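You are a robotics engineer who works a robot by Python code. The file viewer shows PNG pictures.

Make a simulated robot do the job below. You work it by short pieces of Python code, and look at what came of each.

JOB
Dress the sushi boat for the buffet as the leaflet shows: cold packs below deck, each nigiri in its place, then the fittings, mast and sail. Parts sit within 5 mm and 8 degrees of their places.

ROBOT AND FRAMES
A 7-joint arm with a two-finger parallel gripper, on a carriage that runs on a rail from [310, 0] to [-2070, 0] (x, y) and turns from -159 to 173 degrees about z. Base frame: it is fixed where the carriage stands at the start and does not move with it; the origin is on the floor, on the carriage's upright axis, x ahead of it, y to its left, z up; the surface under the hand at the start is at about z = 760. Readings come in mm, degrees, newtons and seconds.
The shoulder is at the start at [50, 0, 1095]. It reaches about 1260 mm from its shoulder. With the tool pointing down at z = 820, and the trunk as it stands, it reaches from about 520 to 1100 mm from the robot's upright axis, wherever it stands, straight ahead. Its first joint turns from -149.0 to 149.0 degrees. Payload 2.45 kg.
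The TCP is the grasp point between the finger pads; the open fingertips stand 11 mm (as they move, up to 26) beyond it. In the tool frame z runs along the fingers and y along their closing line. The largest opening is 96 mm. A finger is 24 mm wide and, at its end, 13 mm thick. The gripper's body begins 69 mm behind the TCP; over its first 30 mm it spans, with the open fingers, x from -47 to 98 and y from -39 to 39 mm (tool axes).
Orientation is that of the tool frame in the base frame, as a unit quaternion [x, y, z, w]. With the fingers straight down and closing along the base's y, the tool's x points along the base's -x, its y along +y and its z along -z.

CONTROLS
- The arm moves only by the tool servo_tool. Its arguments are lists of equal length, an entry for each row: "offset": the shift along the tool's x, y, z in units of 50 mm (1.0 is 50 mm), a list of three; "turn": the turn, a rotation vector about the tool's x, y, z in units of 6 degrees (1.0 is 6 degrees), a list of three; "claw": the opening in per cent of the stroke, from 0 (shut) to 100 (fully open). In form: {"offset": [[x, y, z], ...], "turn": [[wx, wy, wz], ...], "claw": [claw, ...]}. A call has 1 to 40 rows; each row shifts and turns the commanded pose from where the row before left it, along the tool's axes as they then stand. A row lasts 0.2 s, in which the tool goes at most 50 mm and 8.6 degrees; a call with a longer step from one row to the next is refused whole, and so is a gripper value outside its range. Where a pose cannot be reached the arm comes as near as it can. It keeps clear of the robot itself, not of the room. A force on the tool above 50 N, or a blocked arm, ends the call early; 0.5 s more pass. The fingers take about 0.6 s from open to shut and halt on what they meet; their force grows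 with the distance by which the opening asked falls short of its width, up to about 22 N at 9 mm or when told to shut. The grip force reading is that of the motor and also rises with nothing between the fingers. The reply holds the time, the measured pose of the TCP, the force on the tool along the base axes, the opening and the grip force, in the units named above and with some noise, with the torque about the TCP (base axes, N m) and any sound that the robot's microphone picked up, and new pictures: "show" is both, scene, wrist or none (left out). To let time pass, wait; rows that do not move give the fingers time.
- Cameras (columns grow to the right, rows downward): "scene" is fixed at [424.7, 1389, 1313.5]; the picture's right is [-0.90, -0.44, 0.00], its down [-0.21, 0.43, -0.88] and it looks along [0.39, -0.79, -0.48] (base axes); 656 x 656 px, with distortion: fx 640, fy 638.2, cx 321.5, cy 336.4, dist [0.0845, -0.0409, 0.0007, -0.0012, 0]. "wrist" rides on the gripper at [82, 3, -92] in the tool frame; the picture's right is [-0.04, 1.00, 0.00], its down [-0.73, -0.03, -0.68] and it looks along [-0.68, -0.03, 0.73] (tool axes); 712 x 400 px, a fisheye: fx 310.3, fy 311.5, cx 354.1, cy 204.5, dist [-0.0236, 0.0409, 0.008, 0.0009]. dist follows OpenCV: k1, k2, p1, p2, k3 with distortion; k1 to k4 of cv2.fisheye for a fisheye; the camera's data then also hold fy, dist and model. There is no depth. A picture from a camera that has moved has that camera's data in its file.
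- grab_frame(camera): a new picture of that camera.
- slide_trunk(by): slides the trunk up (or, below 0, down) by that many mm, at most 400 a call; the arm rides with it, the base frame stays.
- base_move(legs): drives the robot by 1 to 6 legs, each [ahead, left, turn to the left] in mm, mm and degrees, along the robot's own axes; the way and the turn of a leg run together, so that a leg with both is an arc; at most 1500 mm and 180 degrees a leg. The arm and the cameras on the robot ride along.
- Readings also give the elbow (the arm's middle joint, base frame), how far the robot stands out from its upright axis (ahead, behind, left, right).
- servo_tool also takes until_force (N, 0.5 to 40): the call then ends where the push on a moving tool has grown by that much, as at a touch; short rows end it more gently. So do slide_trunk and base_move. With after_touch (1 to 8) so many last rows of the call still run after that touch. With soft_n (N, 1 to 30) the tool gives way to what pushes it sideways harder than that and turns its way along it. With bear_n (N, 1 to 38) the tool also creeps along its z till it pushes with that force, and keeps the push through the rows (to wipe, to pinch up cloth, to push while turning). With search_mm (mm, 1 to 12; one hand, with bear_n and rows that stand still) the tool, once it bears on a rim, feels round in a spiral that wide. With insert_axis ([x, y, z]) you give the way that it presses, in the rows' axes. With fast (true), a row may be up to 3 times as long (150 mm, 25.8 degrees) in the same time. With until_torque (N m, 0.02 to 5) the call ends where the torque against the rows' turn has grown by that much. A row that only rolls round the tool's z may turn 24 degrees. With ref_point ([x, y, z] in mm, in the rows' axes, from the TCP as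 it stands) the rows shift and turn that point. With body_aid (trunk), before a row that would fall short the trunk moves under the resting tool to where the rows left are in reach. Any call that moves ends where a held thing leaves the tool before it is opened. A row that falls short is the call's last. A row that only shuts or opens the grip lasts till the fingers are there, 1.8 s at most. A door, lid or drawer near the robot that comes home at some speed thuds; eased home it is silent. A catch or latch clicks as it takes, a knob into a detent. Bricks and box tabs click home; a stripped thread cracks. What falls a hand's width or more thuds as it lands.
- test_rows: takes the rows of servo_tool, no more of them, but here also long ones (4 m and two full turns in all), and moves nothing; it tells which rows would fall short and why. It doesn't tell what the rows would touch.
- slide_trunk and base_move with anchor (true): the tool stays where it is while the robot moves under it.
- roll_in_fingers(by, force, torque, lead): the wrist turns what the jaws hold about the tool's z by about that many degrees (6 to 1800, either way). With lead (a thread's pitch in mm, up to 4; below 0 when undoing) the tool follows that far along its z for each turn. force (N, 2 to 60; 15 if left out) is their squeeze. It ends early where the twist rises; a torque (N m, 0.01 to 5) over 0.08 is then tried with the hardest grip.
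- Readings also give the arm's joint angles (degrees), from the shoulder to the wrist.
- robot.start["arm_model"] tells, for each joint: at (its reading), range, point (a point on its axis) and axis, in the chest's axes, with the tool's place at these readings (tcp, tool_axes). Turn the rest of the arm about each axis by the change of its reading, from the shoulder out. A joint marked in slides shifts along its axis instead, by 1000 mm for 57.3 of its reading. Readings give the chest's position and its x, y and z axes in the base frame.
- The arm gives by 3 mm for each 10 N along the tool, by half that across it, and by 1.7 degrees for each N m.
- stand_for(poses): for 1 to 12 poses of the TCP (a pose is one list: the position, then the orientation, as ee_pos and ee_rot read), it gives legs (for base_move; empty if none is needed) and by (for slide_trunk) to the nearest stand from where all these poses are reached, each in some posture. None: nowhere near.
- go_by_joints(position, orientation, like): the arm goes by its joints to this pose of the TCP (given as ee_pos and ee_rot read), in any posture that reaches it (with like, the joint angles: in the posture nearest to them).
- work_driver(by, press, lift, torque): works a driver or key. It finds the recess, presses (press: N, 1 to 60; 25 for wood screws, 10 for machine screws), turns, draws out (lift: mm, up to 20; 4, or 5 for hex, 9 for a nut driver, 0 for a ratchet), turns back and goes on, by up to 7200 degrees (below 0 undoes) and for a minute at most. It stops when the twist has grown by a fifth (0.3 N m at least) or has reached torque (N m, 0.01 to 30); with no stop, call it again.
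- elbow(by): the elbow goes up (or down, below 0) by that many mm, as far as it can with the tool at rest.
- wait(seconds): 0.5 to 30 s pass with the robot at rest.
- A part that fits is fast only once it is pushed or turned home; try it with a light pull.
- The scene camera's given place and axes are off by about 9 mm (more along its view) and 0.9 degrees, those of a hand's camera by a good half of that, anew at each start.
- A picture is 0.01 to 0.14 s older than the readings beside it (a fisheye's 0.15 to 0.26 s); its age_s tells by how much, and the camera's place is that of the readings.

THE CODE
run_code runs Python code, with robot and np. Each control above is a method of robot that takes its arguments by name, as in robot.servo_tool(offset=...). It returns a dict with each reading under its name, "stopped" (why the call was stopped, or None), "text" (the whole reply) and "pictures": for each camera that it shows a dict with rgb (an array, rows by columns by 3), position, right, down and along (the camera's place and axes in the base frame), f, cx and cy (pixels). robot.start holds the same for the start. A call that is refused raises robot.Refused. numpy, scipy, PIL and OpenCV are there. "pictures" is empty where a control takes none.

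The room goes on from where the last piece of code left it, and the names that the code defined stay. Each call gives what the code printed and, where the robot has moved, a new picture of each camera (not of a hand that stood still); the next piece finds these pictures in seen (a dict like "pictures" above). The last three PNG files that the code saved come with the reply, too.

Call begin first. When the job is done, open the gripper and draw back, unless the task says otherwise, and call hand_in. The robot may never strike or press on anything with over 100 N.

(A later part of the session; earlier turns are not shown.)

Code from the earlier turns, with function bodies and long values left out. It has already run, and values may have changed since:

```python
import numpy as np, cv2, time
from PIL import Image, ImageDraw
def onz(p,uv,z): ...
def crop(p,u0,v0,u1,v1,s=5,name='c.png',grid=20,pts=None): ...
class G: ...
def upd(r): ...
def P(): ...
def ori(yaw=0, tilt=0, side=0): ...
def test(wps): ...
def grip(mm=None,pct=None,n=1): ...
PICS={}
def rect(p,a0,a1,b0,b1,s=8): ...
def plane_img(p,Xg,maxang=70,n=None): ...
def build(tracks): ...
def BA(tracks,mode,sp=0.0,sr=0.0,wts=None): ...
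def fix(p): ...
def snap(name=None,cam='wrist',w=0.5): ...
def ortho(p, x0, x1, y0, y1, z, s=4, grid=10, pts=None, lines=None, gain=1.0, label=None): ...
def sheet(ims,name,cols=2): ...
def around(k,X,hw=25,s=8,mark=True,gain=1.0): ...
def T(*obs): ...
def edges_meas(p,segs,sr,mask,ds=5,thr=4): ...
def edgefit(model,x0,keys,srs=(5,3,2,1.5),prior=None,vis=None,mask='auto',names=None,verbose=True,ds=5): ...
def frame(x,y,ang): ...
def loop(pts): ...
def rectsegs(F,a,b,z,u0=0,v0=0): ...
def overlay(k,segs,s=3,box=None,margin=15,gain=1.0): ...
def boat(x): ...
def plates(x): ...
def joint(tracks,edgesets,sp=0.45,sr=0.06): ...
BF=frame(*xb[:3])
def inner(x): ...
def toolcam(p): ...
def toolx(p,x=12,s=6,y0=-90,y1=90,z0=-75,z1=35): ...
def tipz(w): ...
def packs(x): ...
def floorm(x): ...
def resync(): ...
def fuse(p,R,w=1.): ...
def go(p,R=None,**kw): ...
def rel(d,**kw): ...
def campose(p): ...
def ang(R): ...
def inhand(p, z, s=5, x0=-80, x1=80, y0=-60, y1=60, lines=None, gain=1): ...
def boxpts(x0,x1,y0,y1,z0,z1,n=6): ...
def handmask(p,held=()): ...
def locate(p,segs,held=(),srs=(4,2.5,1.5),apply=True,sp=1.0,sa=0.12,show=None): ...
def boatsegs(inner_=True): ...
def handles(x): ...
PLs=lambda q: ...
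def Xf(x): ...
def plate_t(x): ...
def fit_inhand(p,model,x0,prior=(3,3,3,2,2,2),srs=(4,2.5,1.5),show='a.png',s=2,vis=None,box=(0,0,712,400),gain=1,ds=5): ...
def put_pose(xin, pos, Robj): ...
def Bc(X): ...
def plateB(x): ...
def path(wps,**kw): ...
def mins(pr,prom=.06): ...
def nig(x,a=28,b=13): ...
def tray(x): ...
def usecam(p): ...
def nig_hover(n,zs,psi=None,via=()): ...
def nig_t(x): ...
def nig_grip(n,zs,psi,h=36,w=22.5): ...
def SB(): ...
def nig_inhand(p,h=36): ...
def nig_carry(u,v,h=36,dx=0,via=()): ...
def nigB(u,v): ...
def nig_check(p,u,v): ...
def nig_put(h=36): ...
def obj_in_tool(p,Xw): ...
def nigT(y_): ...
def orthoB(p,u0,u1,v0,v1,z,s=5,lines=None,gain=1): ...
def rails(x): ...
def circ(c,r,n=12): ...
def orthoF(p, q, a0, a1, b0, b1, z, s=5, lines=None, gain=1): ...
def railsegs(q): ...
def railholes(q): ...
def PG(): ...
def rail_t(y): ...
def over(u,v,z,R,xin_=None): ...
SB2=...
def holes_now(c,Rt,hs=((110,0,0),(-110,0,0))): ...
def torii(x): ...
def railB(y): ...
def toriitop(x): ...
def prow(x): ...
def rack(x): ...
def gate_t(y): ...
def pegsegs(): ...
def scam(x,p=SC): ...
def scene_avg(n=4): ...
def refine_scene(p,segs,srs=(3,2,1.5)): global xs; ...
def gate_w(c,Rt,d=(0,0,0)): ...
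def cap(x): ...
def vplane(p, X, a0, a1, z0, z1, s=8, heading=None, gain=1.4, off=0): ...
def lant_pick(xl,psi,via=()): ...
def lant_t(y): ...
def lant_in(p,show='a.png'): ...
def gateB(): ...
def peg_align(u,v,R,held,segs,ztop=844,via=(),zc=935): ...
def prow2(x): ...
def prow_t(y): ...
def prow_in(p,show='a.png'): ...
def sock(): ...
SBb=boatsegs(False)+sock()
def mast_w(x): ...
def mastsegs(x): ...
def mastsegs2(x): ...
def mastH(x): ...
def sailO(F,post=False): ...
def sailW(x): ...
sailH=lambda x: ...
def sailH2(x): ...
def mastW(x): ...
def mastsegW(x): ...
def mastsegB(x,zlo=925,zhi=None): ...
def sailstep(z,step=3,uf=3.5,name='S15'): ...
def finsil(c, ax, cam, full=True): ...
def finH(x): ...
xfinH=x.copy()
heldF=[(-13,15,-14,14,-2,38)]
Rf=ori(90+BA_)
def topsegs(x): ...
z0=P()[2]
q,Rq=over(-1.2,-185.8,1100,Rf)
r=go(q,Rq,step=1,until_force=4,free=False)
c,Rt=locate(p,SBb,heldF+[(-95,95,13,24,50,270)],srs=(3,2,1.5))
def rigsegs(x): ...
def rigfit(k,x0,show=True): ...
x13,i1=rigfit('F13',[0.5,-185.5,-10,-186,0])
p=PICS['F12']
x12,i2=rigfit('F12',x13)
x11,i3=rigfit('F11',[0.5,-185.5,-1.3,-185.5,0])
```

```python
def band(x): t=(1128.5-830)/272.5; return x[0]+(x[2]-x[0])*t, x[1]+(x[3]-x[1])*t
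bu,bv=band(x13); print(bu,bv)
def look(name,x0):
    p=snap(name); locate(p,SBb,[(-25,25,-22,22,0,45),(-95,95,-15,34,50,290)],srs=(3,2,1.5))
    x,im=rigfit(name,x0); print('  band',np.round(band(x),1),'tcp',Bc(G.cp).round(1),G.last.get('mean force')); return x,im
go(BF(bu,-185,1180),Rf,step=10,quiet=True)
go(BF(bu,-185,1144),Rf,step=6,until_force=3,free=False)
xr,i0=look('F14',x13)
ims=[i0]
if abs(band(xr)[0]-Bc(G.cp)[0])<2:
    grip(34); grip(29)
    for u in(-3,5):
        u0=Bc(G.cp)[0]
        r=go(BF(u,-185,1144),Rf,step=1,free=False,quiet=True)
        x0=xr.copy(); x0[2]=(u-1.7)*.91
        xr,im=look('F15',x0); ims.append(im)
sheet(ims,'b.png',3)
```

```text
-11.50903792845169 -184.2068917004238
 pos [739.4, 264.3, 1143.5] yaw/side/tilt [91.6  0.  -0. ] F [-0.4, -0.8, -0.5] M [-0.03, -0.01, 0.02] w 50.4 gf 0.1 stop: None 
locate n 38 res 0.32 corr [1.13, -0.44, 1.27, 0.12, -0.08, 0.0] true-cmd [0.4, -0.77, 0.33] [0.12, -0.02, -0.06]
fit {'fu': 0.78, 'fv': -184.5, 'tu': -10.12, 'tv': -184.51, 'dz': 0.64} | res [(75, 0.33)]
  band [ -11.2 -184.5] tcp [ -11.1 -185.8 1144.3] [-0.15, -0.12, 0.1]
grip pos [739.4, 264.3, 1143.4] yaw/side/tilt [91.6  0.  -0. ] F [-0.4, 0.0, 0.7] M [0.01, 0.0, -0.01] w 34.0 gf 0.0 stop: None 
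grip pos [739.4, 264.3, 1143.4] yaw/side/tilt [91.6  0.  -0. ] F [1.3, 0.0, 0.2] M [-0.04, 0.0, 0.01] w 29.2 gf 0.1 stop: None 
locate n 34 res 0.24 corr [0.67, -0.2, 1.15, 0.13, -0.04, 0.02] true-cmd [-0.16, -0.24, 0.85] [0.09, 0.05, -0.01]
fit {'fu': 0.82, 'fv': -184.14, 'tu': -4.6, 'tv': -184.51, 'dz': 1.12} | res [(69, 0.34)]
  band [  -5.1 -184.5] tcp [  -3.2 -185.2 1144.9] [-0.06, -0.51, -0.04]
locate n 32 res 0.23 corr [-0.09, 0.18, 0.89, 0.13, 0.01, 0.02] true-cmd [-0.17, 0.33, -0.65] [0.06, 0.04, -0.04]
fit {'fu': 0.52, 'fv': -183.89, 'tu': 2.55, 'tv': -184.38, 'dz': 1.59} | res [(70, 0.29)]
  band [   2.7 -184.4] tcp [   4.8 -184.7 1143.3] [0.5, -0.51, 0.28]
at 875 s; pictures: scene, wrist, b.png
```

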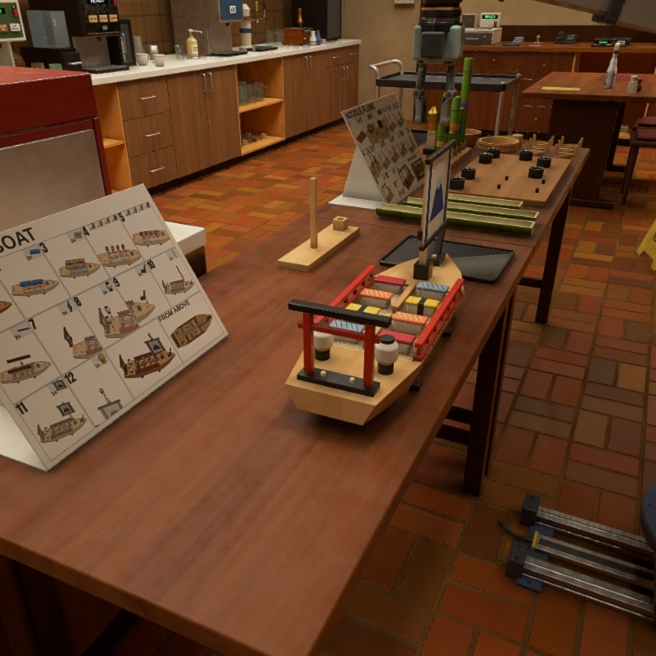

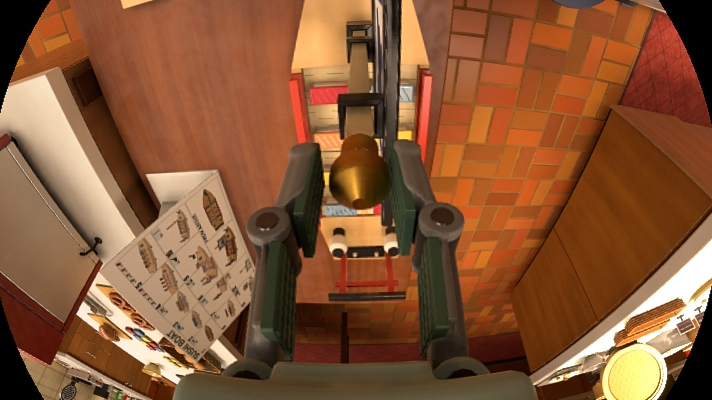

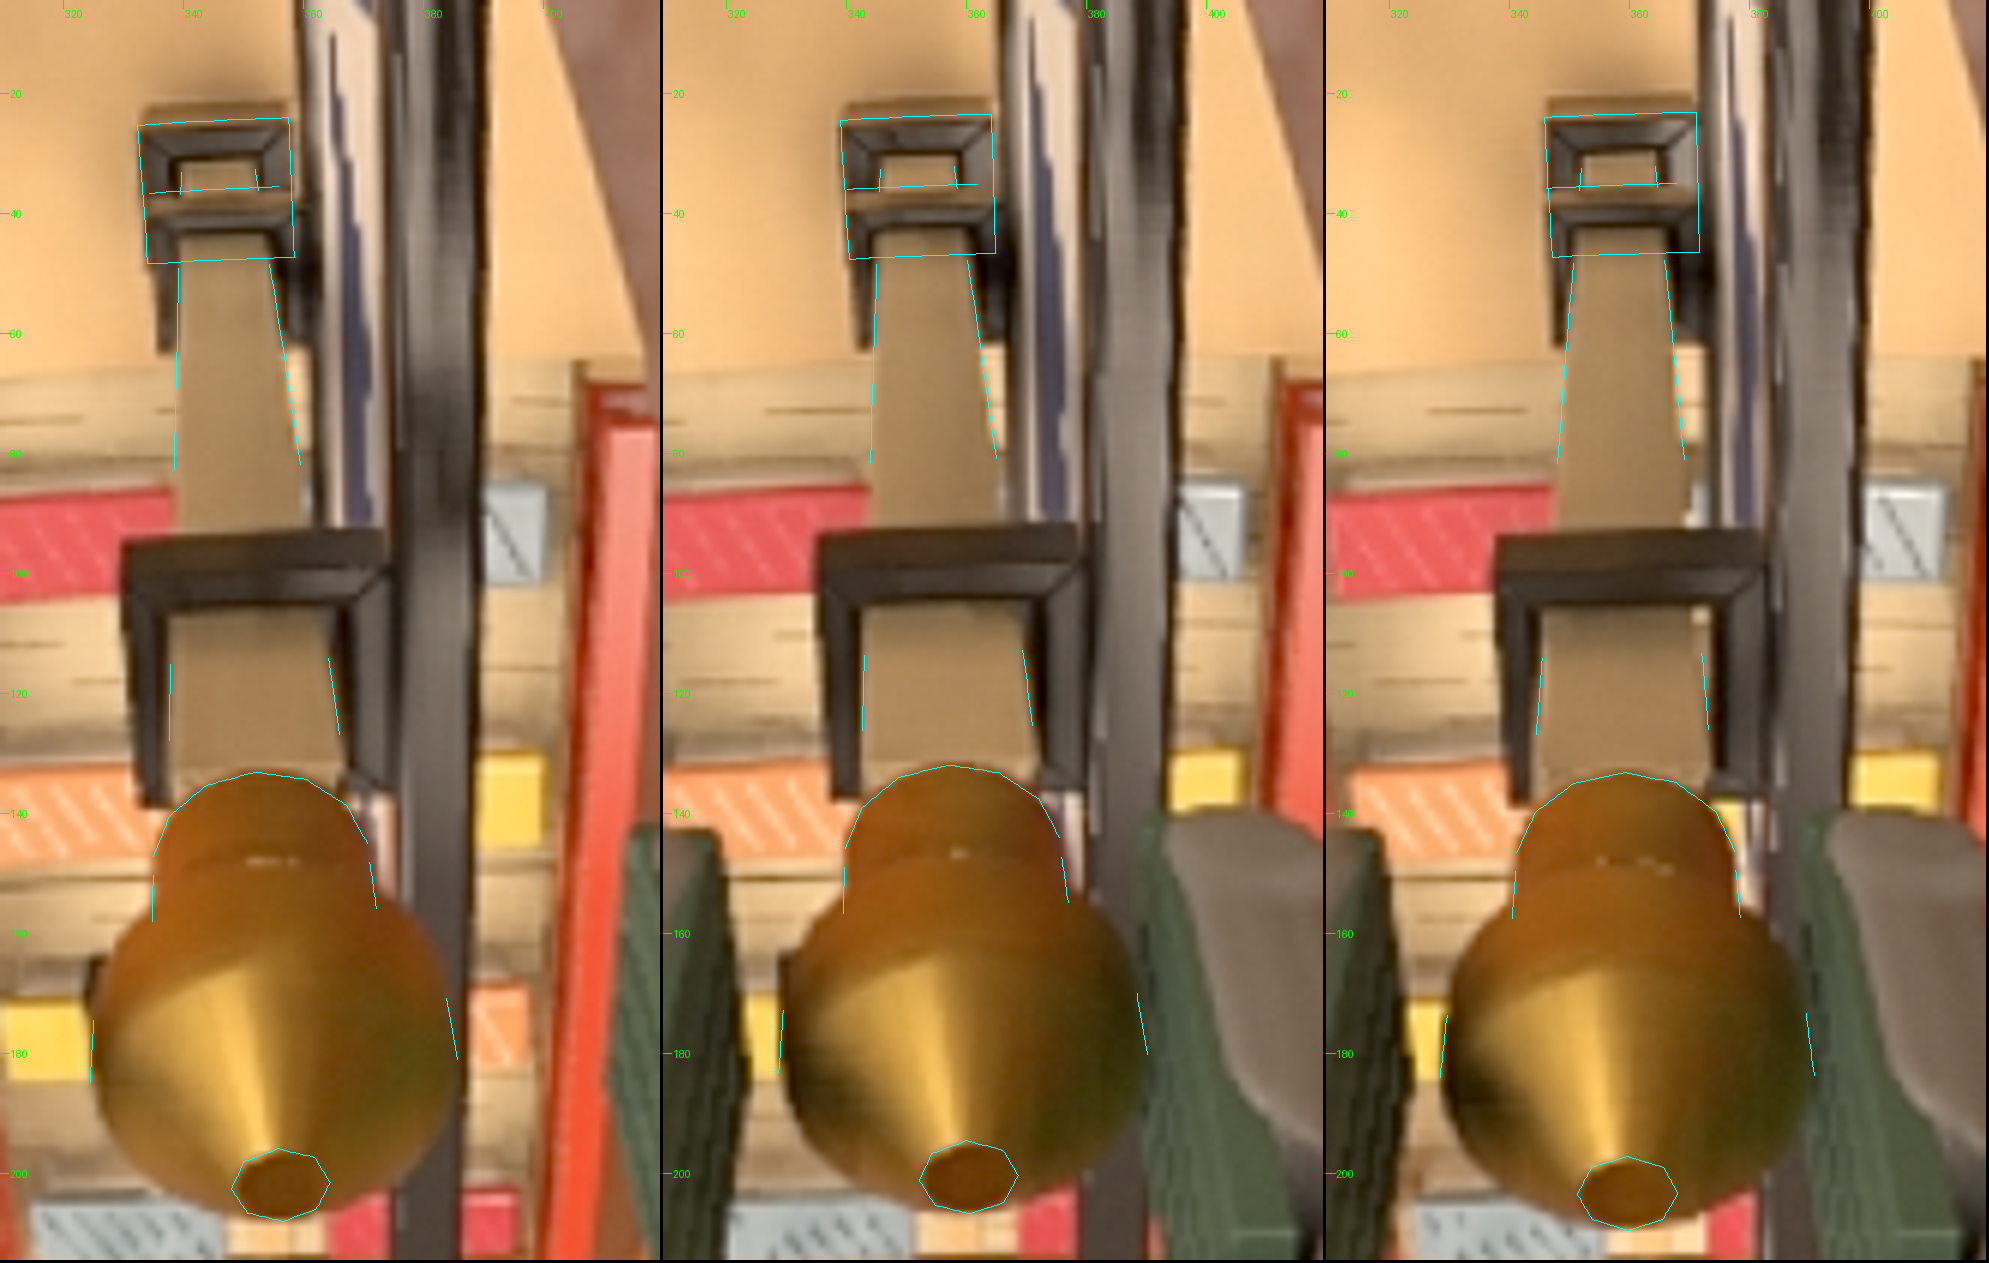

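```python
ims=[]
for u in(10,13):
    r=go(BF(u,-185,1144),Rf,step=.7,free=False,quiet=True)
    x0=xr.copy(); x0[2]=(u-1.9)*.91; x0[0]=0
    xr,im=look('F15',x0); ims.append(im)
for u in(5,-1):
    r=go(BF(u,-185,1144),Rf,step=.8,free=False,quiet=True)
    x0=xr.copy(); x0[2]=(u-(1.9 if u>1 else 0))*.91; x0[0]=-.3
    xr,im=look('F15',x0)
ims.append(im)
sheet(ims,'b.png',3)
```

```text
locate n 31 res 0.31 corr [0.44, 0.11, 1.11, 0.11, -0.03, 0.03] true-cmd [-0.17, 1.6, -0.44] [0.03, -0.09, 0.03]
fit {'fu': 0.22, 'fv': -183.75, 'tu': 7.31, 'tv': -183.87, 'dz': 1.82} | res [(71, 0.2)]
  band [   8.  -183.9] tcp [   9.9 -183.4 1143.6] [0.0, 0.24, 0.0]
locate n 32 res 0.33 corr [0.16, 0.17, 1.43, 0.15, -0.0, 0.05] true-cmd [-0.46, -1.03, 1.48] [0.0, 0.01, -0.04]
fit {'fu': -0.51, 'fv': -183.53, 'tu': 9.61, 'tv': -185.31, 'dz': 2.21} | res [(69, 0.32)]
  band [  10.6 -185.5] tcp [  12.5 -186.  1145.5] [0.17, -0.13, 0.19]
locate n 32 res 0.31 corr [-0.07, 0.42, 1.26, 0.19, 0.01, 0.03] true-cmd [-0.41, -0.6, 0.05] [0.07, 0.03, -0.11]
fit {'fu': -0.21, 'fv': -183.34, 'tu': 2.23, 'tv': -185.72, 'dz': 2.54} | res [(68, 0.28)]
  band [   2.5 -186. ] tcp [   4.6 -185.6 1144. ] [0.15, -0.04, -0.22]
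locate n 34 res 0.34 corr [1.42, -0.03, 1.44, 0.16, -0.11, 0.01] true-cmd [0.25, -0.28, 0.1] [0.09, -0.02, -0.12]
fit {'fu': -0.27, 'fv': -183.07, 'tu': -1.15, 'tv': -185.7, 'dz': 2.83} | res [(69, 0.26)]
  band [  -1.2 -186. ] tcp [  -0.8 -185.3 1144.1] [0.02, 0.56, -0.27]
at 885 s; pictures: scene, wrist, b.png
```

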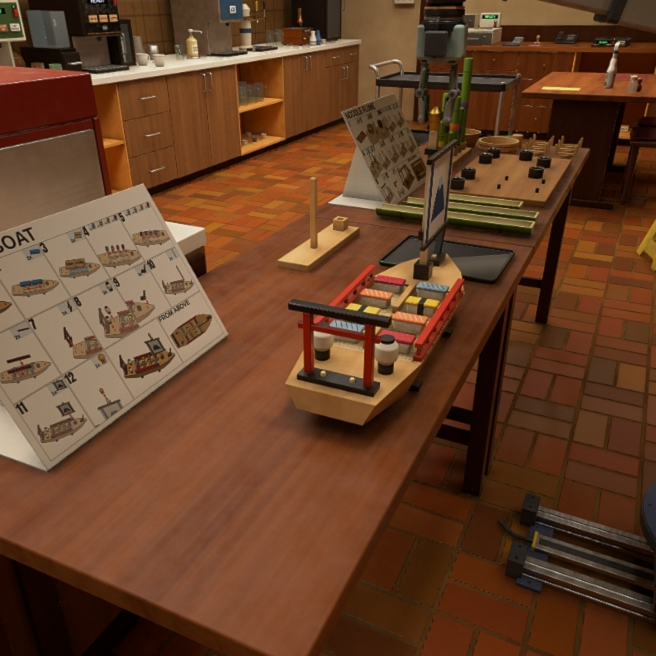

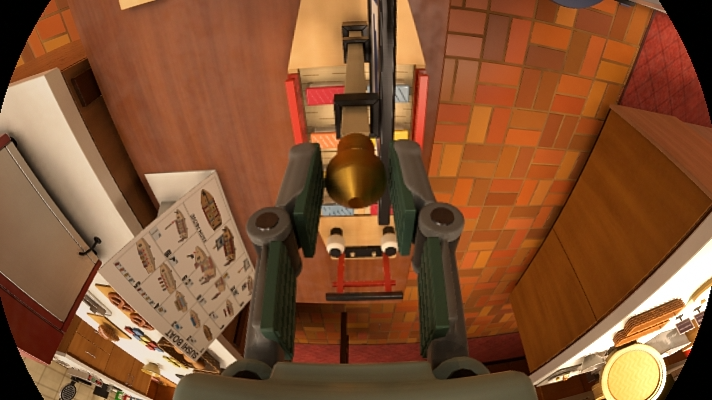

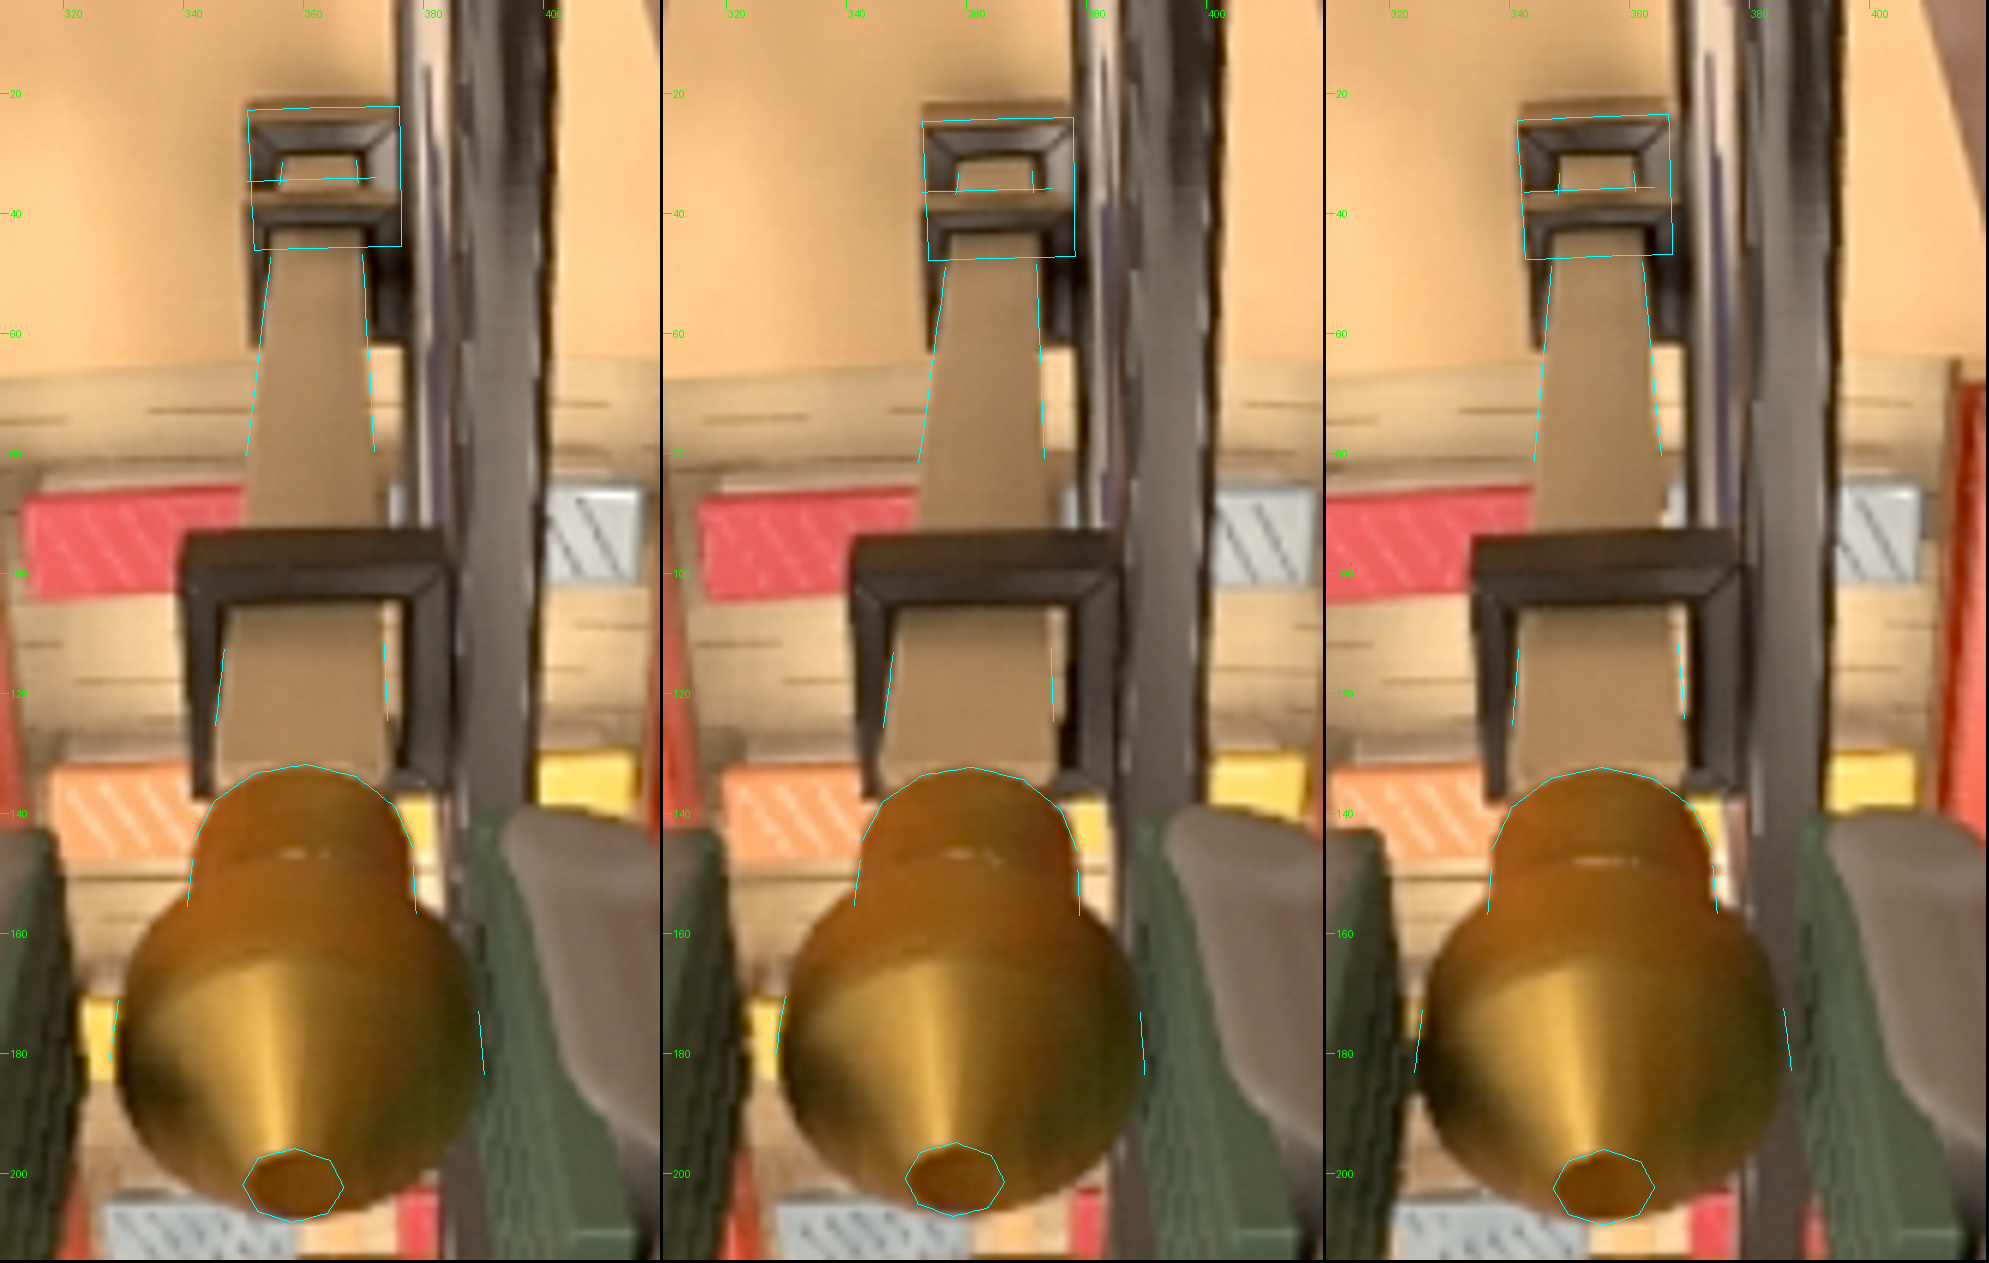

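```python
grip(38); grip(56)
x0=np.array([-.3,-185.3,-1.2,-185.5,.5])
xa,i0=look('F16',x0)
rel([0,0,50],step=10,until_force=5,quiet=True)
p=snap('F17'); locate(p,SBb,[(-15,15,-15,15,45,90),(-95,95,13,24,100,290)]); xa,i1=rigfit('F17',x0)
upd(robot.wait(seconds=25))
p=snap('F18'); locate(p,SBb,[(-15,15,-15,15,45,90),(-95,95,13,24,100,290)]); xa,i2=rigfit('F18',x0)
sheet([i0,i1,i2],'b.png',3)
```

```text
grip pos [750.4, 263.7, 1142.9] yaw/side/tilt [91.7 -0.2 -0.4] F [0.1, -0.5, -0.4] M [-0.01, 0.04, -0.02] w 38.3 gf 0.0 stop: None 
grip pos [750.4, 263.7, 1142.9] yaw/side/tilt [91.7 -0.2 -0.4] F [-0.8, 0.9, -0.3] M [-0.01, -0.02, 0.0] w 56.5 gf 0.0 stop: None 
locate n 34 res 0.28 corr [0.6, 0.38, 1.35, 0.18, -0.04, 0.02] true-cmd [0.37, 1.53, -0.16] [-0.45, -0.24, 0.08]
fit {'fu': -0.03, 'fv': -185.61, 'tu': -0.46, 'tv': -183.55, 'dz': 1.03} | res [(74, 0.23)]
  band [  -0.5 -183.4] tcp [  -0.3 -183.8 1143.9] [-0.22, 0.16, -0.4]
locate n 159 res 0.41 corr [0.42, 0.38, 0.38, -0.02, -0.06, -0.04] true-cmd [-0.56, -0.85, -1.5] [-0.12, 0.0, -0.05]
fit {'fu': -0.63, 'fv': -184.92, 'tu': -1.2, 'tv': -184.87, 'dz': 0.5} | res [(56, 0.14)]
locate n 160 res 0.35 corr [0.44, 0.38, 0.42, -0.03, -0.06, -0.01] true-cmd [0.01, 0.0, 0.04] [-0.01, -0.0, 0.03]
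fit {'fu': -0.57, 'fv': -184.92, 'tu': -1.2, 'tv': -184.83, 'dz': 0.52} | res [(54, 0.16)]
at 915 s; pictures: scene, wrist, b.png
```

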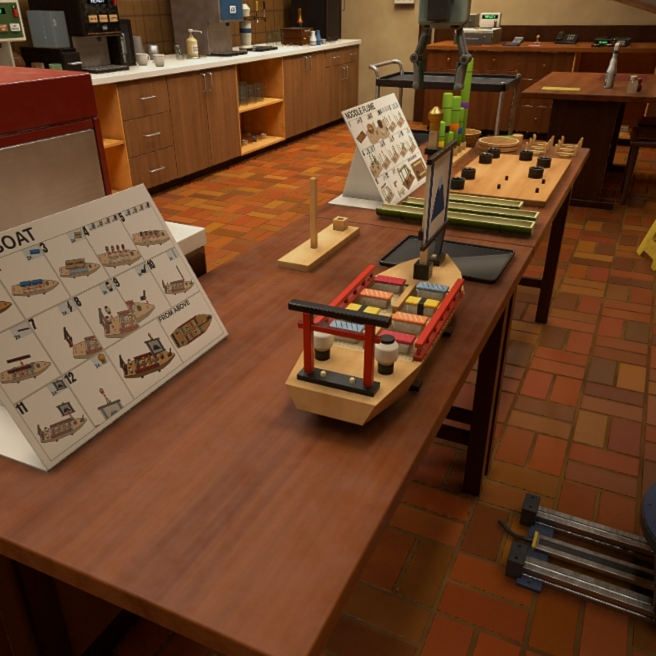

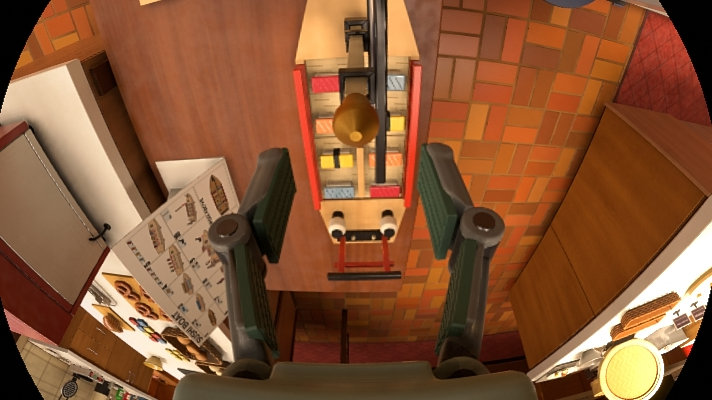

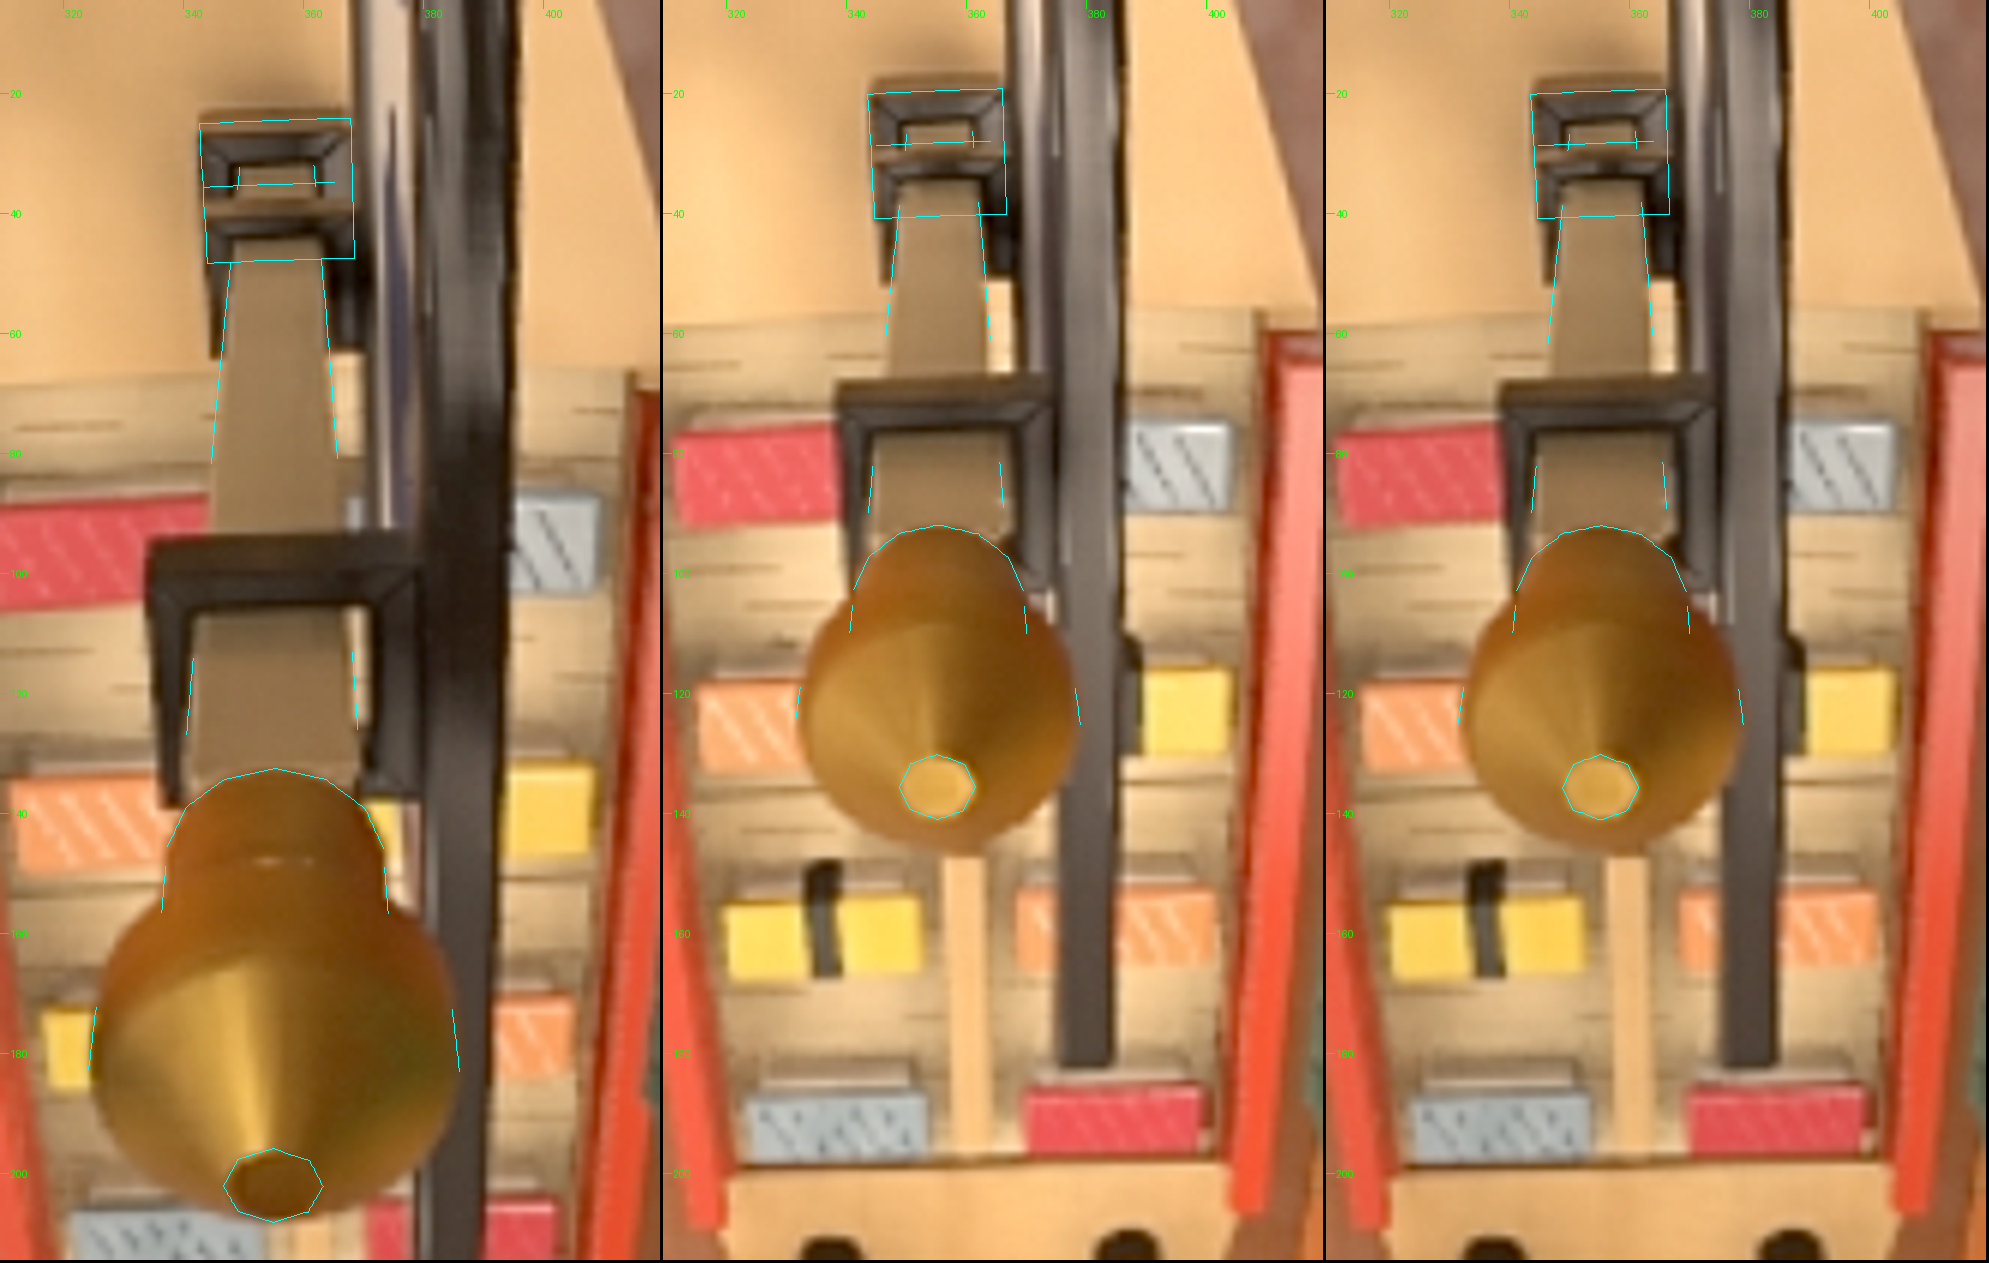

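```python
wps=[([750,264,1230],None),([600,380,1230],None),([580,450,1150],ori(0)),([590,470,1000],ori(0,15)),([620,470,890],ori(0,40))]
r=test(wps)
if 'every row' in r['text']:
    path(wps,step=30,claw=100)
    p=snap('Z0'); locate(p,SB2,show='a.png')
    Image.fromarray(p['rgb'][::-1,::-1]).resize((1780,1000),Image.LANCZOS).save('b.png')
```

```text
every row is in reach
 pos [617.9, 470.3, 889.8] yaw/side/tilt [-0.3 -0.1 39.5] F [-0.1, -0.5, -0.3] M [0.0, 0.0, -0.01] w 96.0 gf 0.1 stop: None 
locate n 237 res 0.45 corr [0.56, -0.09, -0.82, 0.16, 0.1, -0.05] true-cmd [0.94, 0.98, -0.63] [0.11, 0.18, -0.02]
at 923 s; pictures: scene, wrist, a.png, b.png
```

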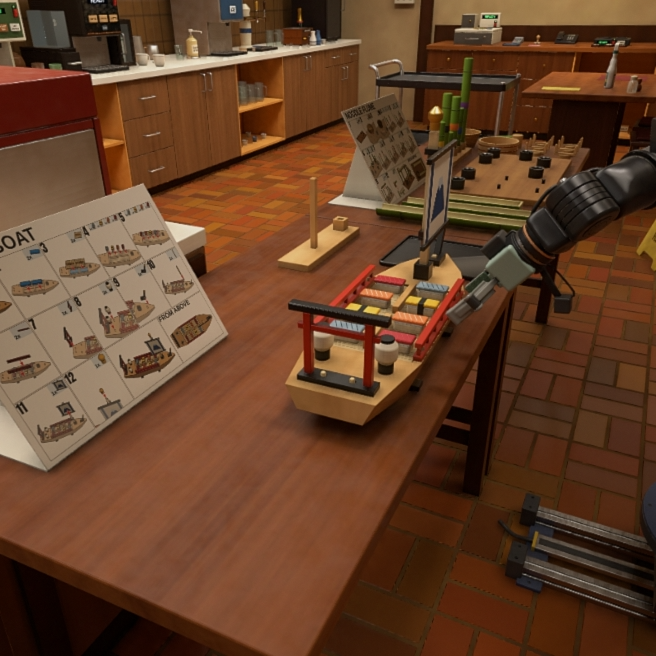

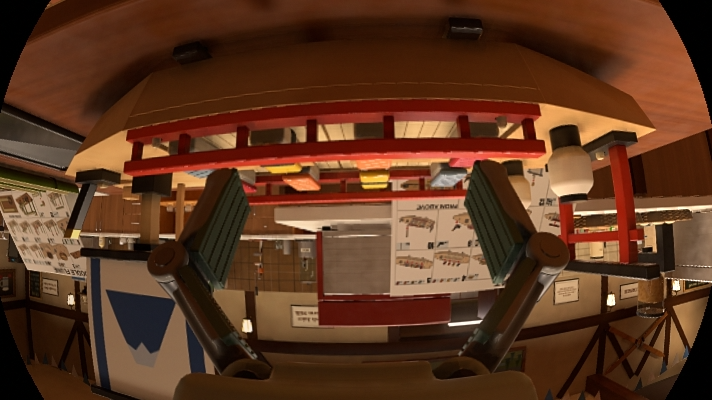

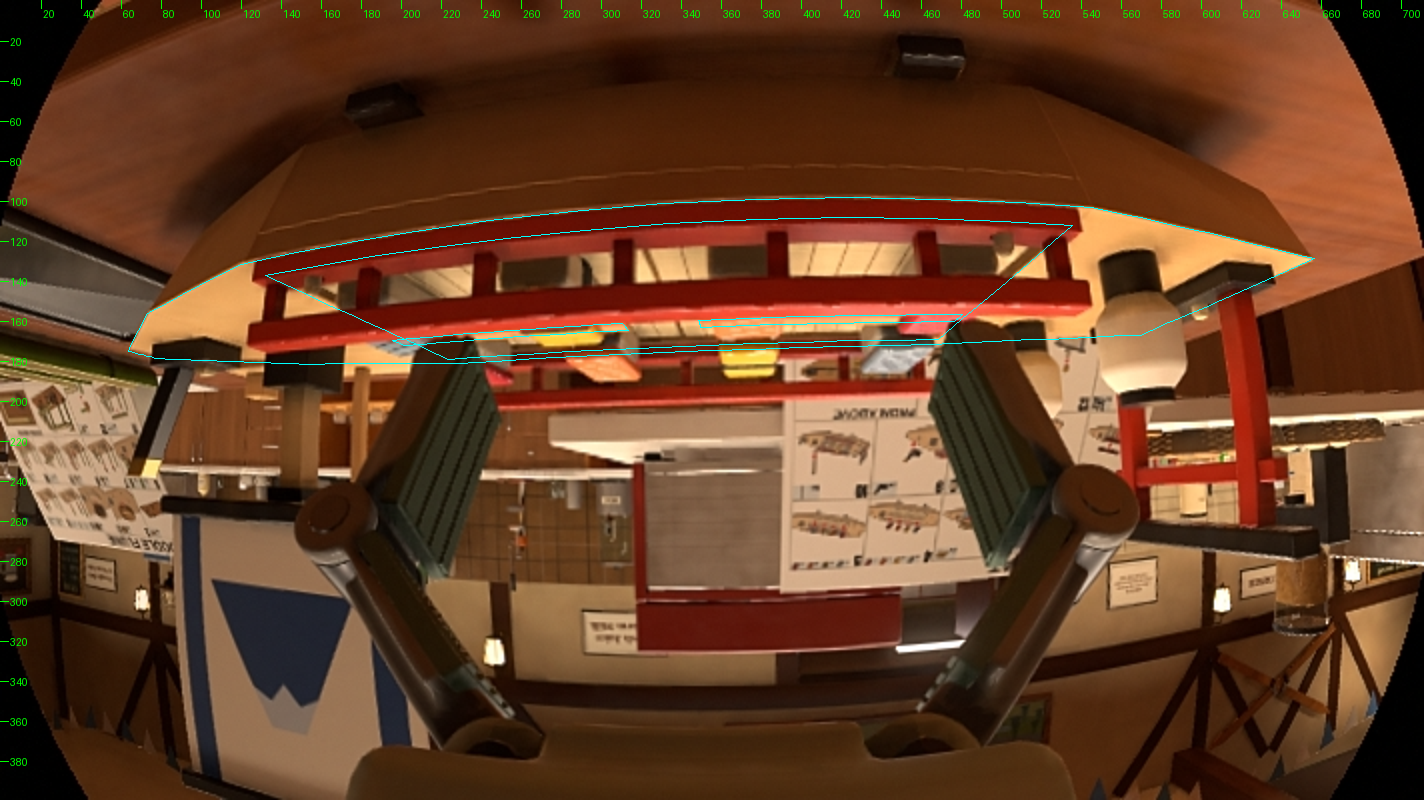

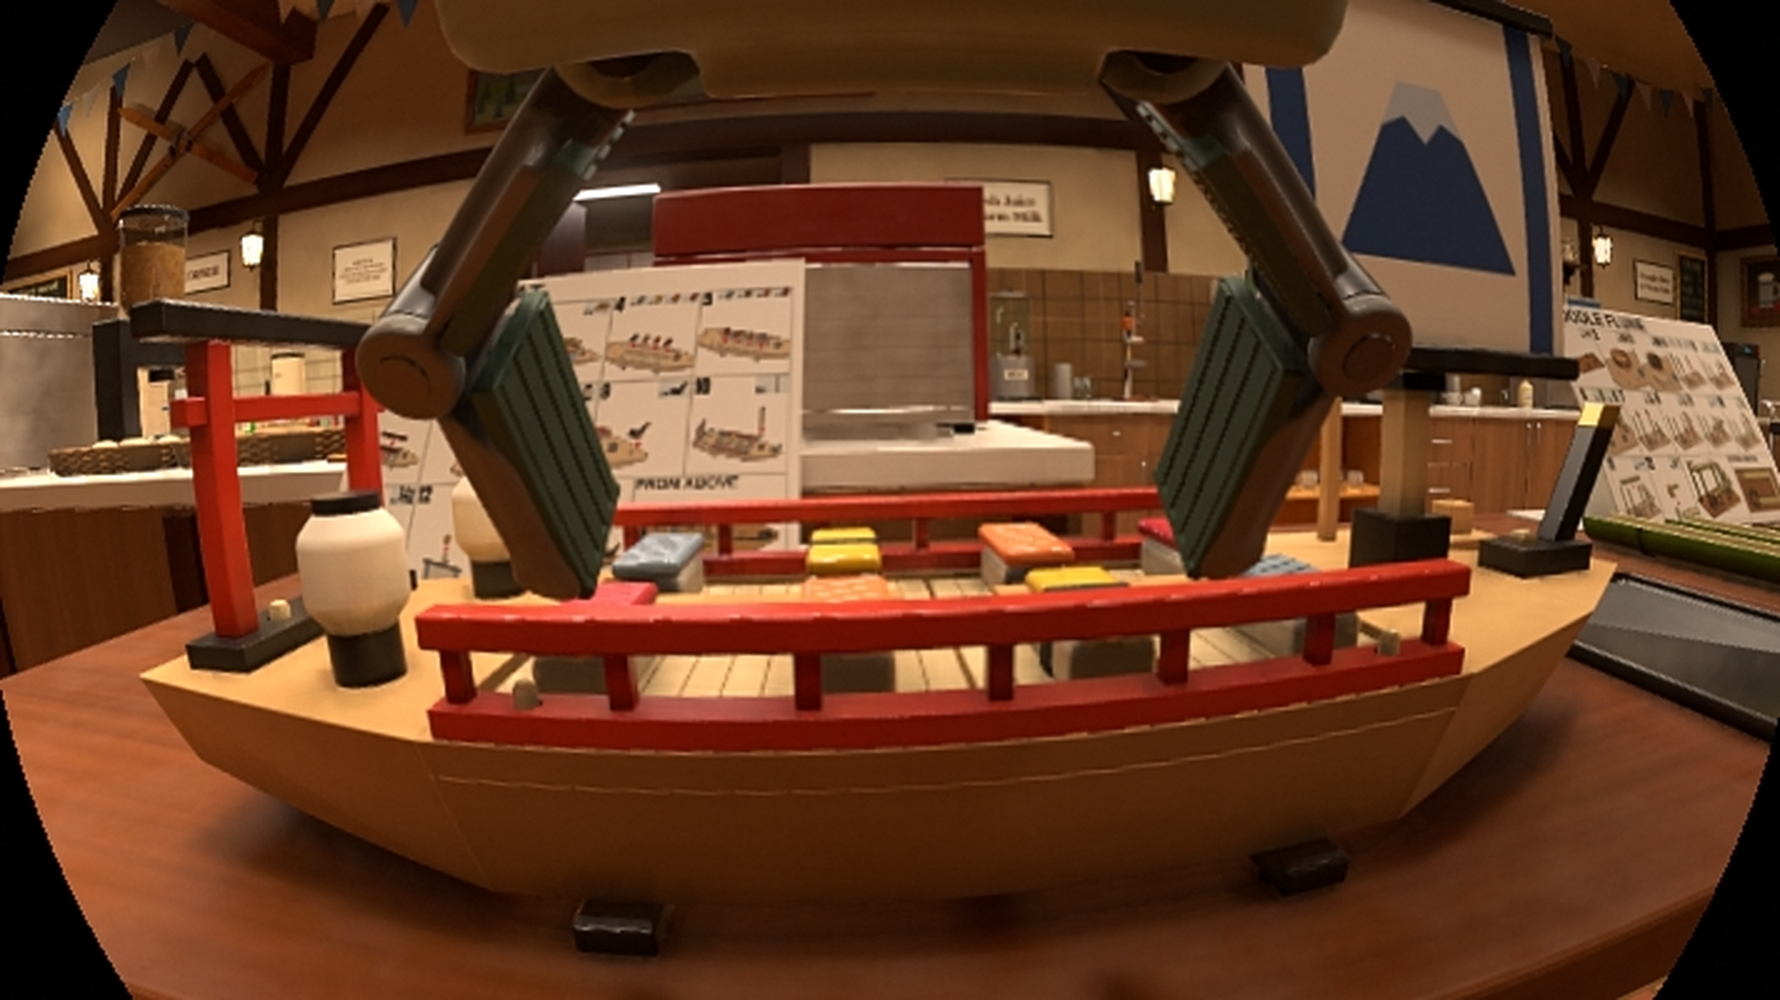

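```python
wps=[([595,500,905],None),([610,640,895],ori(0,38))]
r=test(wps)
if 'every row' in r['text']:
    path(wps,step=25)
    p=snap('Z1'); locate(p,SB2)
    Image.fromarray(p['rgb'][::-1,::-1]).resize((1780,1000),Image.LANCZOS).save('a.png')
wps=[([580,600,1000],ori(0,20)),([640,520,1150],ori(0,0)),([690,500,1200],ori(0,-20))]
r=test(wps)
if 'every row' not in r['text']: wps=wps[:2]
path(wps,step=30)
p=snap('Z2'); locate(p,SB2)
orthoB(p,-110,110,-330,300,850,3).save('b.png')
```

```text
every row is in reach
 pos [609.2, 638.4, 895.6] yaw/side/tilt [ 0.1 -0.4 38.4] F [0.1, 0.5, -0.6] M [-0.02, 0.0, -0.03] w 96.0 gf 0.2 stop: None 
locate n 224 res 0.35 corr [-0.17, 0.18, -0.56, 0.22, -0.04, -0.03] true-cmd [-0.15, -0.51, -0.22] [0.2, -0.16, 0.05]
would fall short: row 6 (row 6: joint 6 at its end (1 is at the shoulder); short by 14.0 mm and 4.0 degrees; no clear posture reaches the last pose from here; it does with the tool turned by [14.0, 0.0, -5.0] degrees about the base axes; with body_aid the robot looks for a place from which the rows are in reach)
 pos [638.4, 518.8, 1150.9] yaw/side/tilt [-0.   0.1 -0.1] F [0.0, 0.5, -0.4] M [0.0, -0.01, -0.01] w 96.0 gf 0.0 stop: None 
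locate n 263 res 0.25 corr [0.81, 0.17, -0.67, 0.09, 0.09, -0.01] true-cmd [1.24, 0.41, 0.19] [0.06, -0.02, 0.1]
at 929 s; pictures: scene, wrist, a.png, b.png
```

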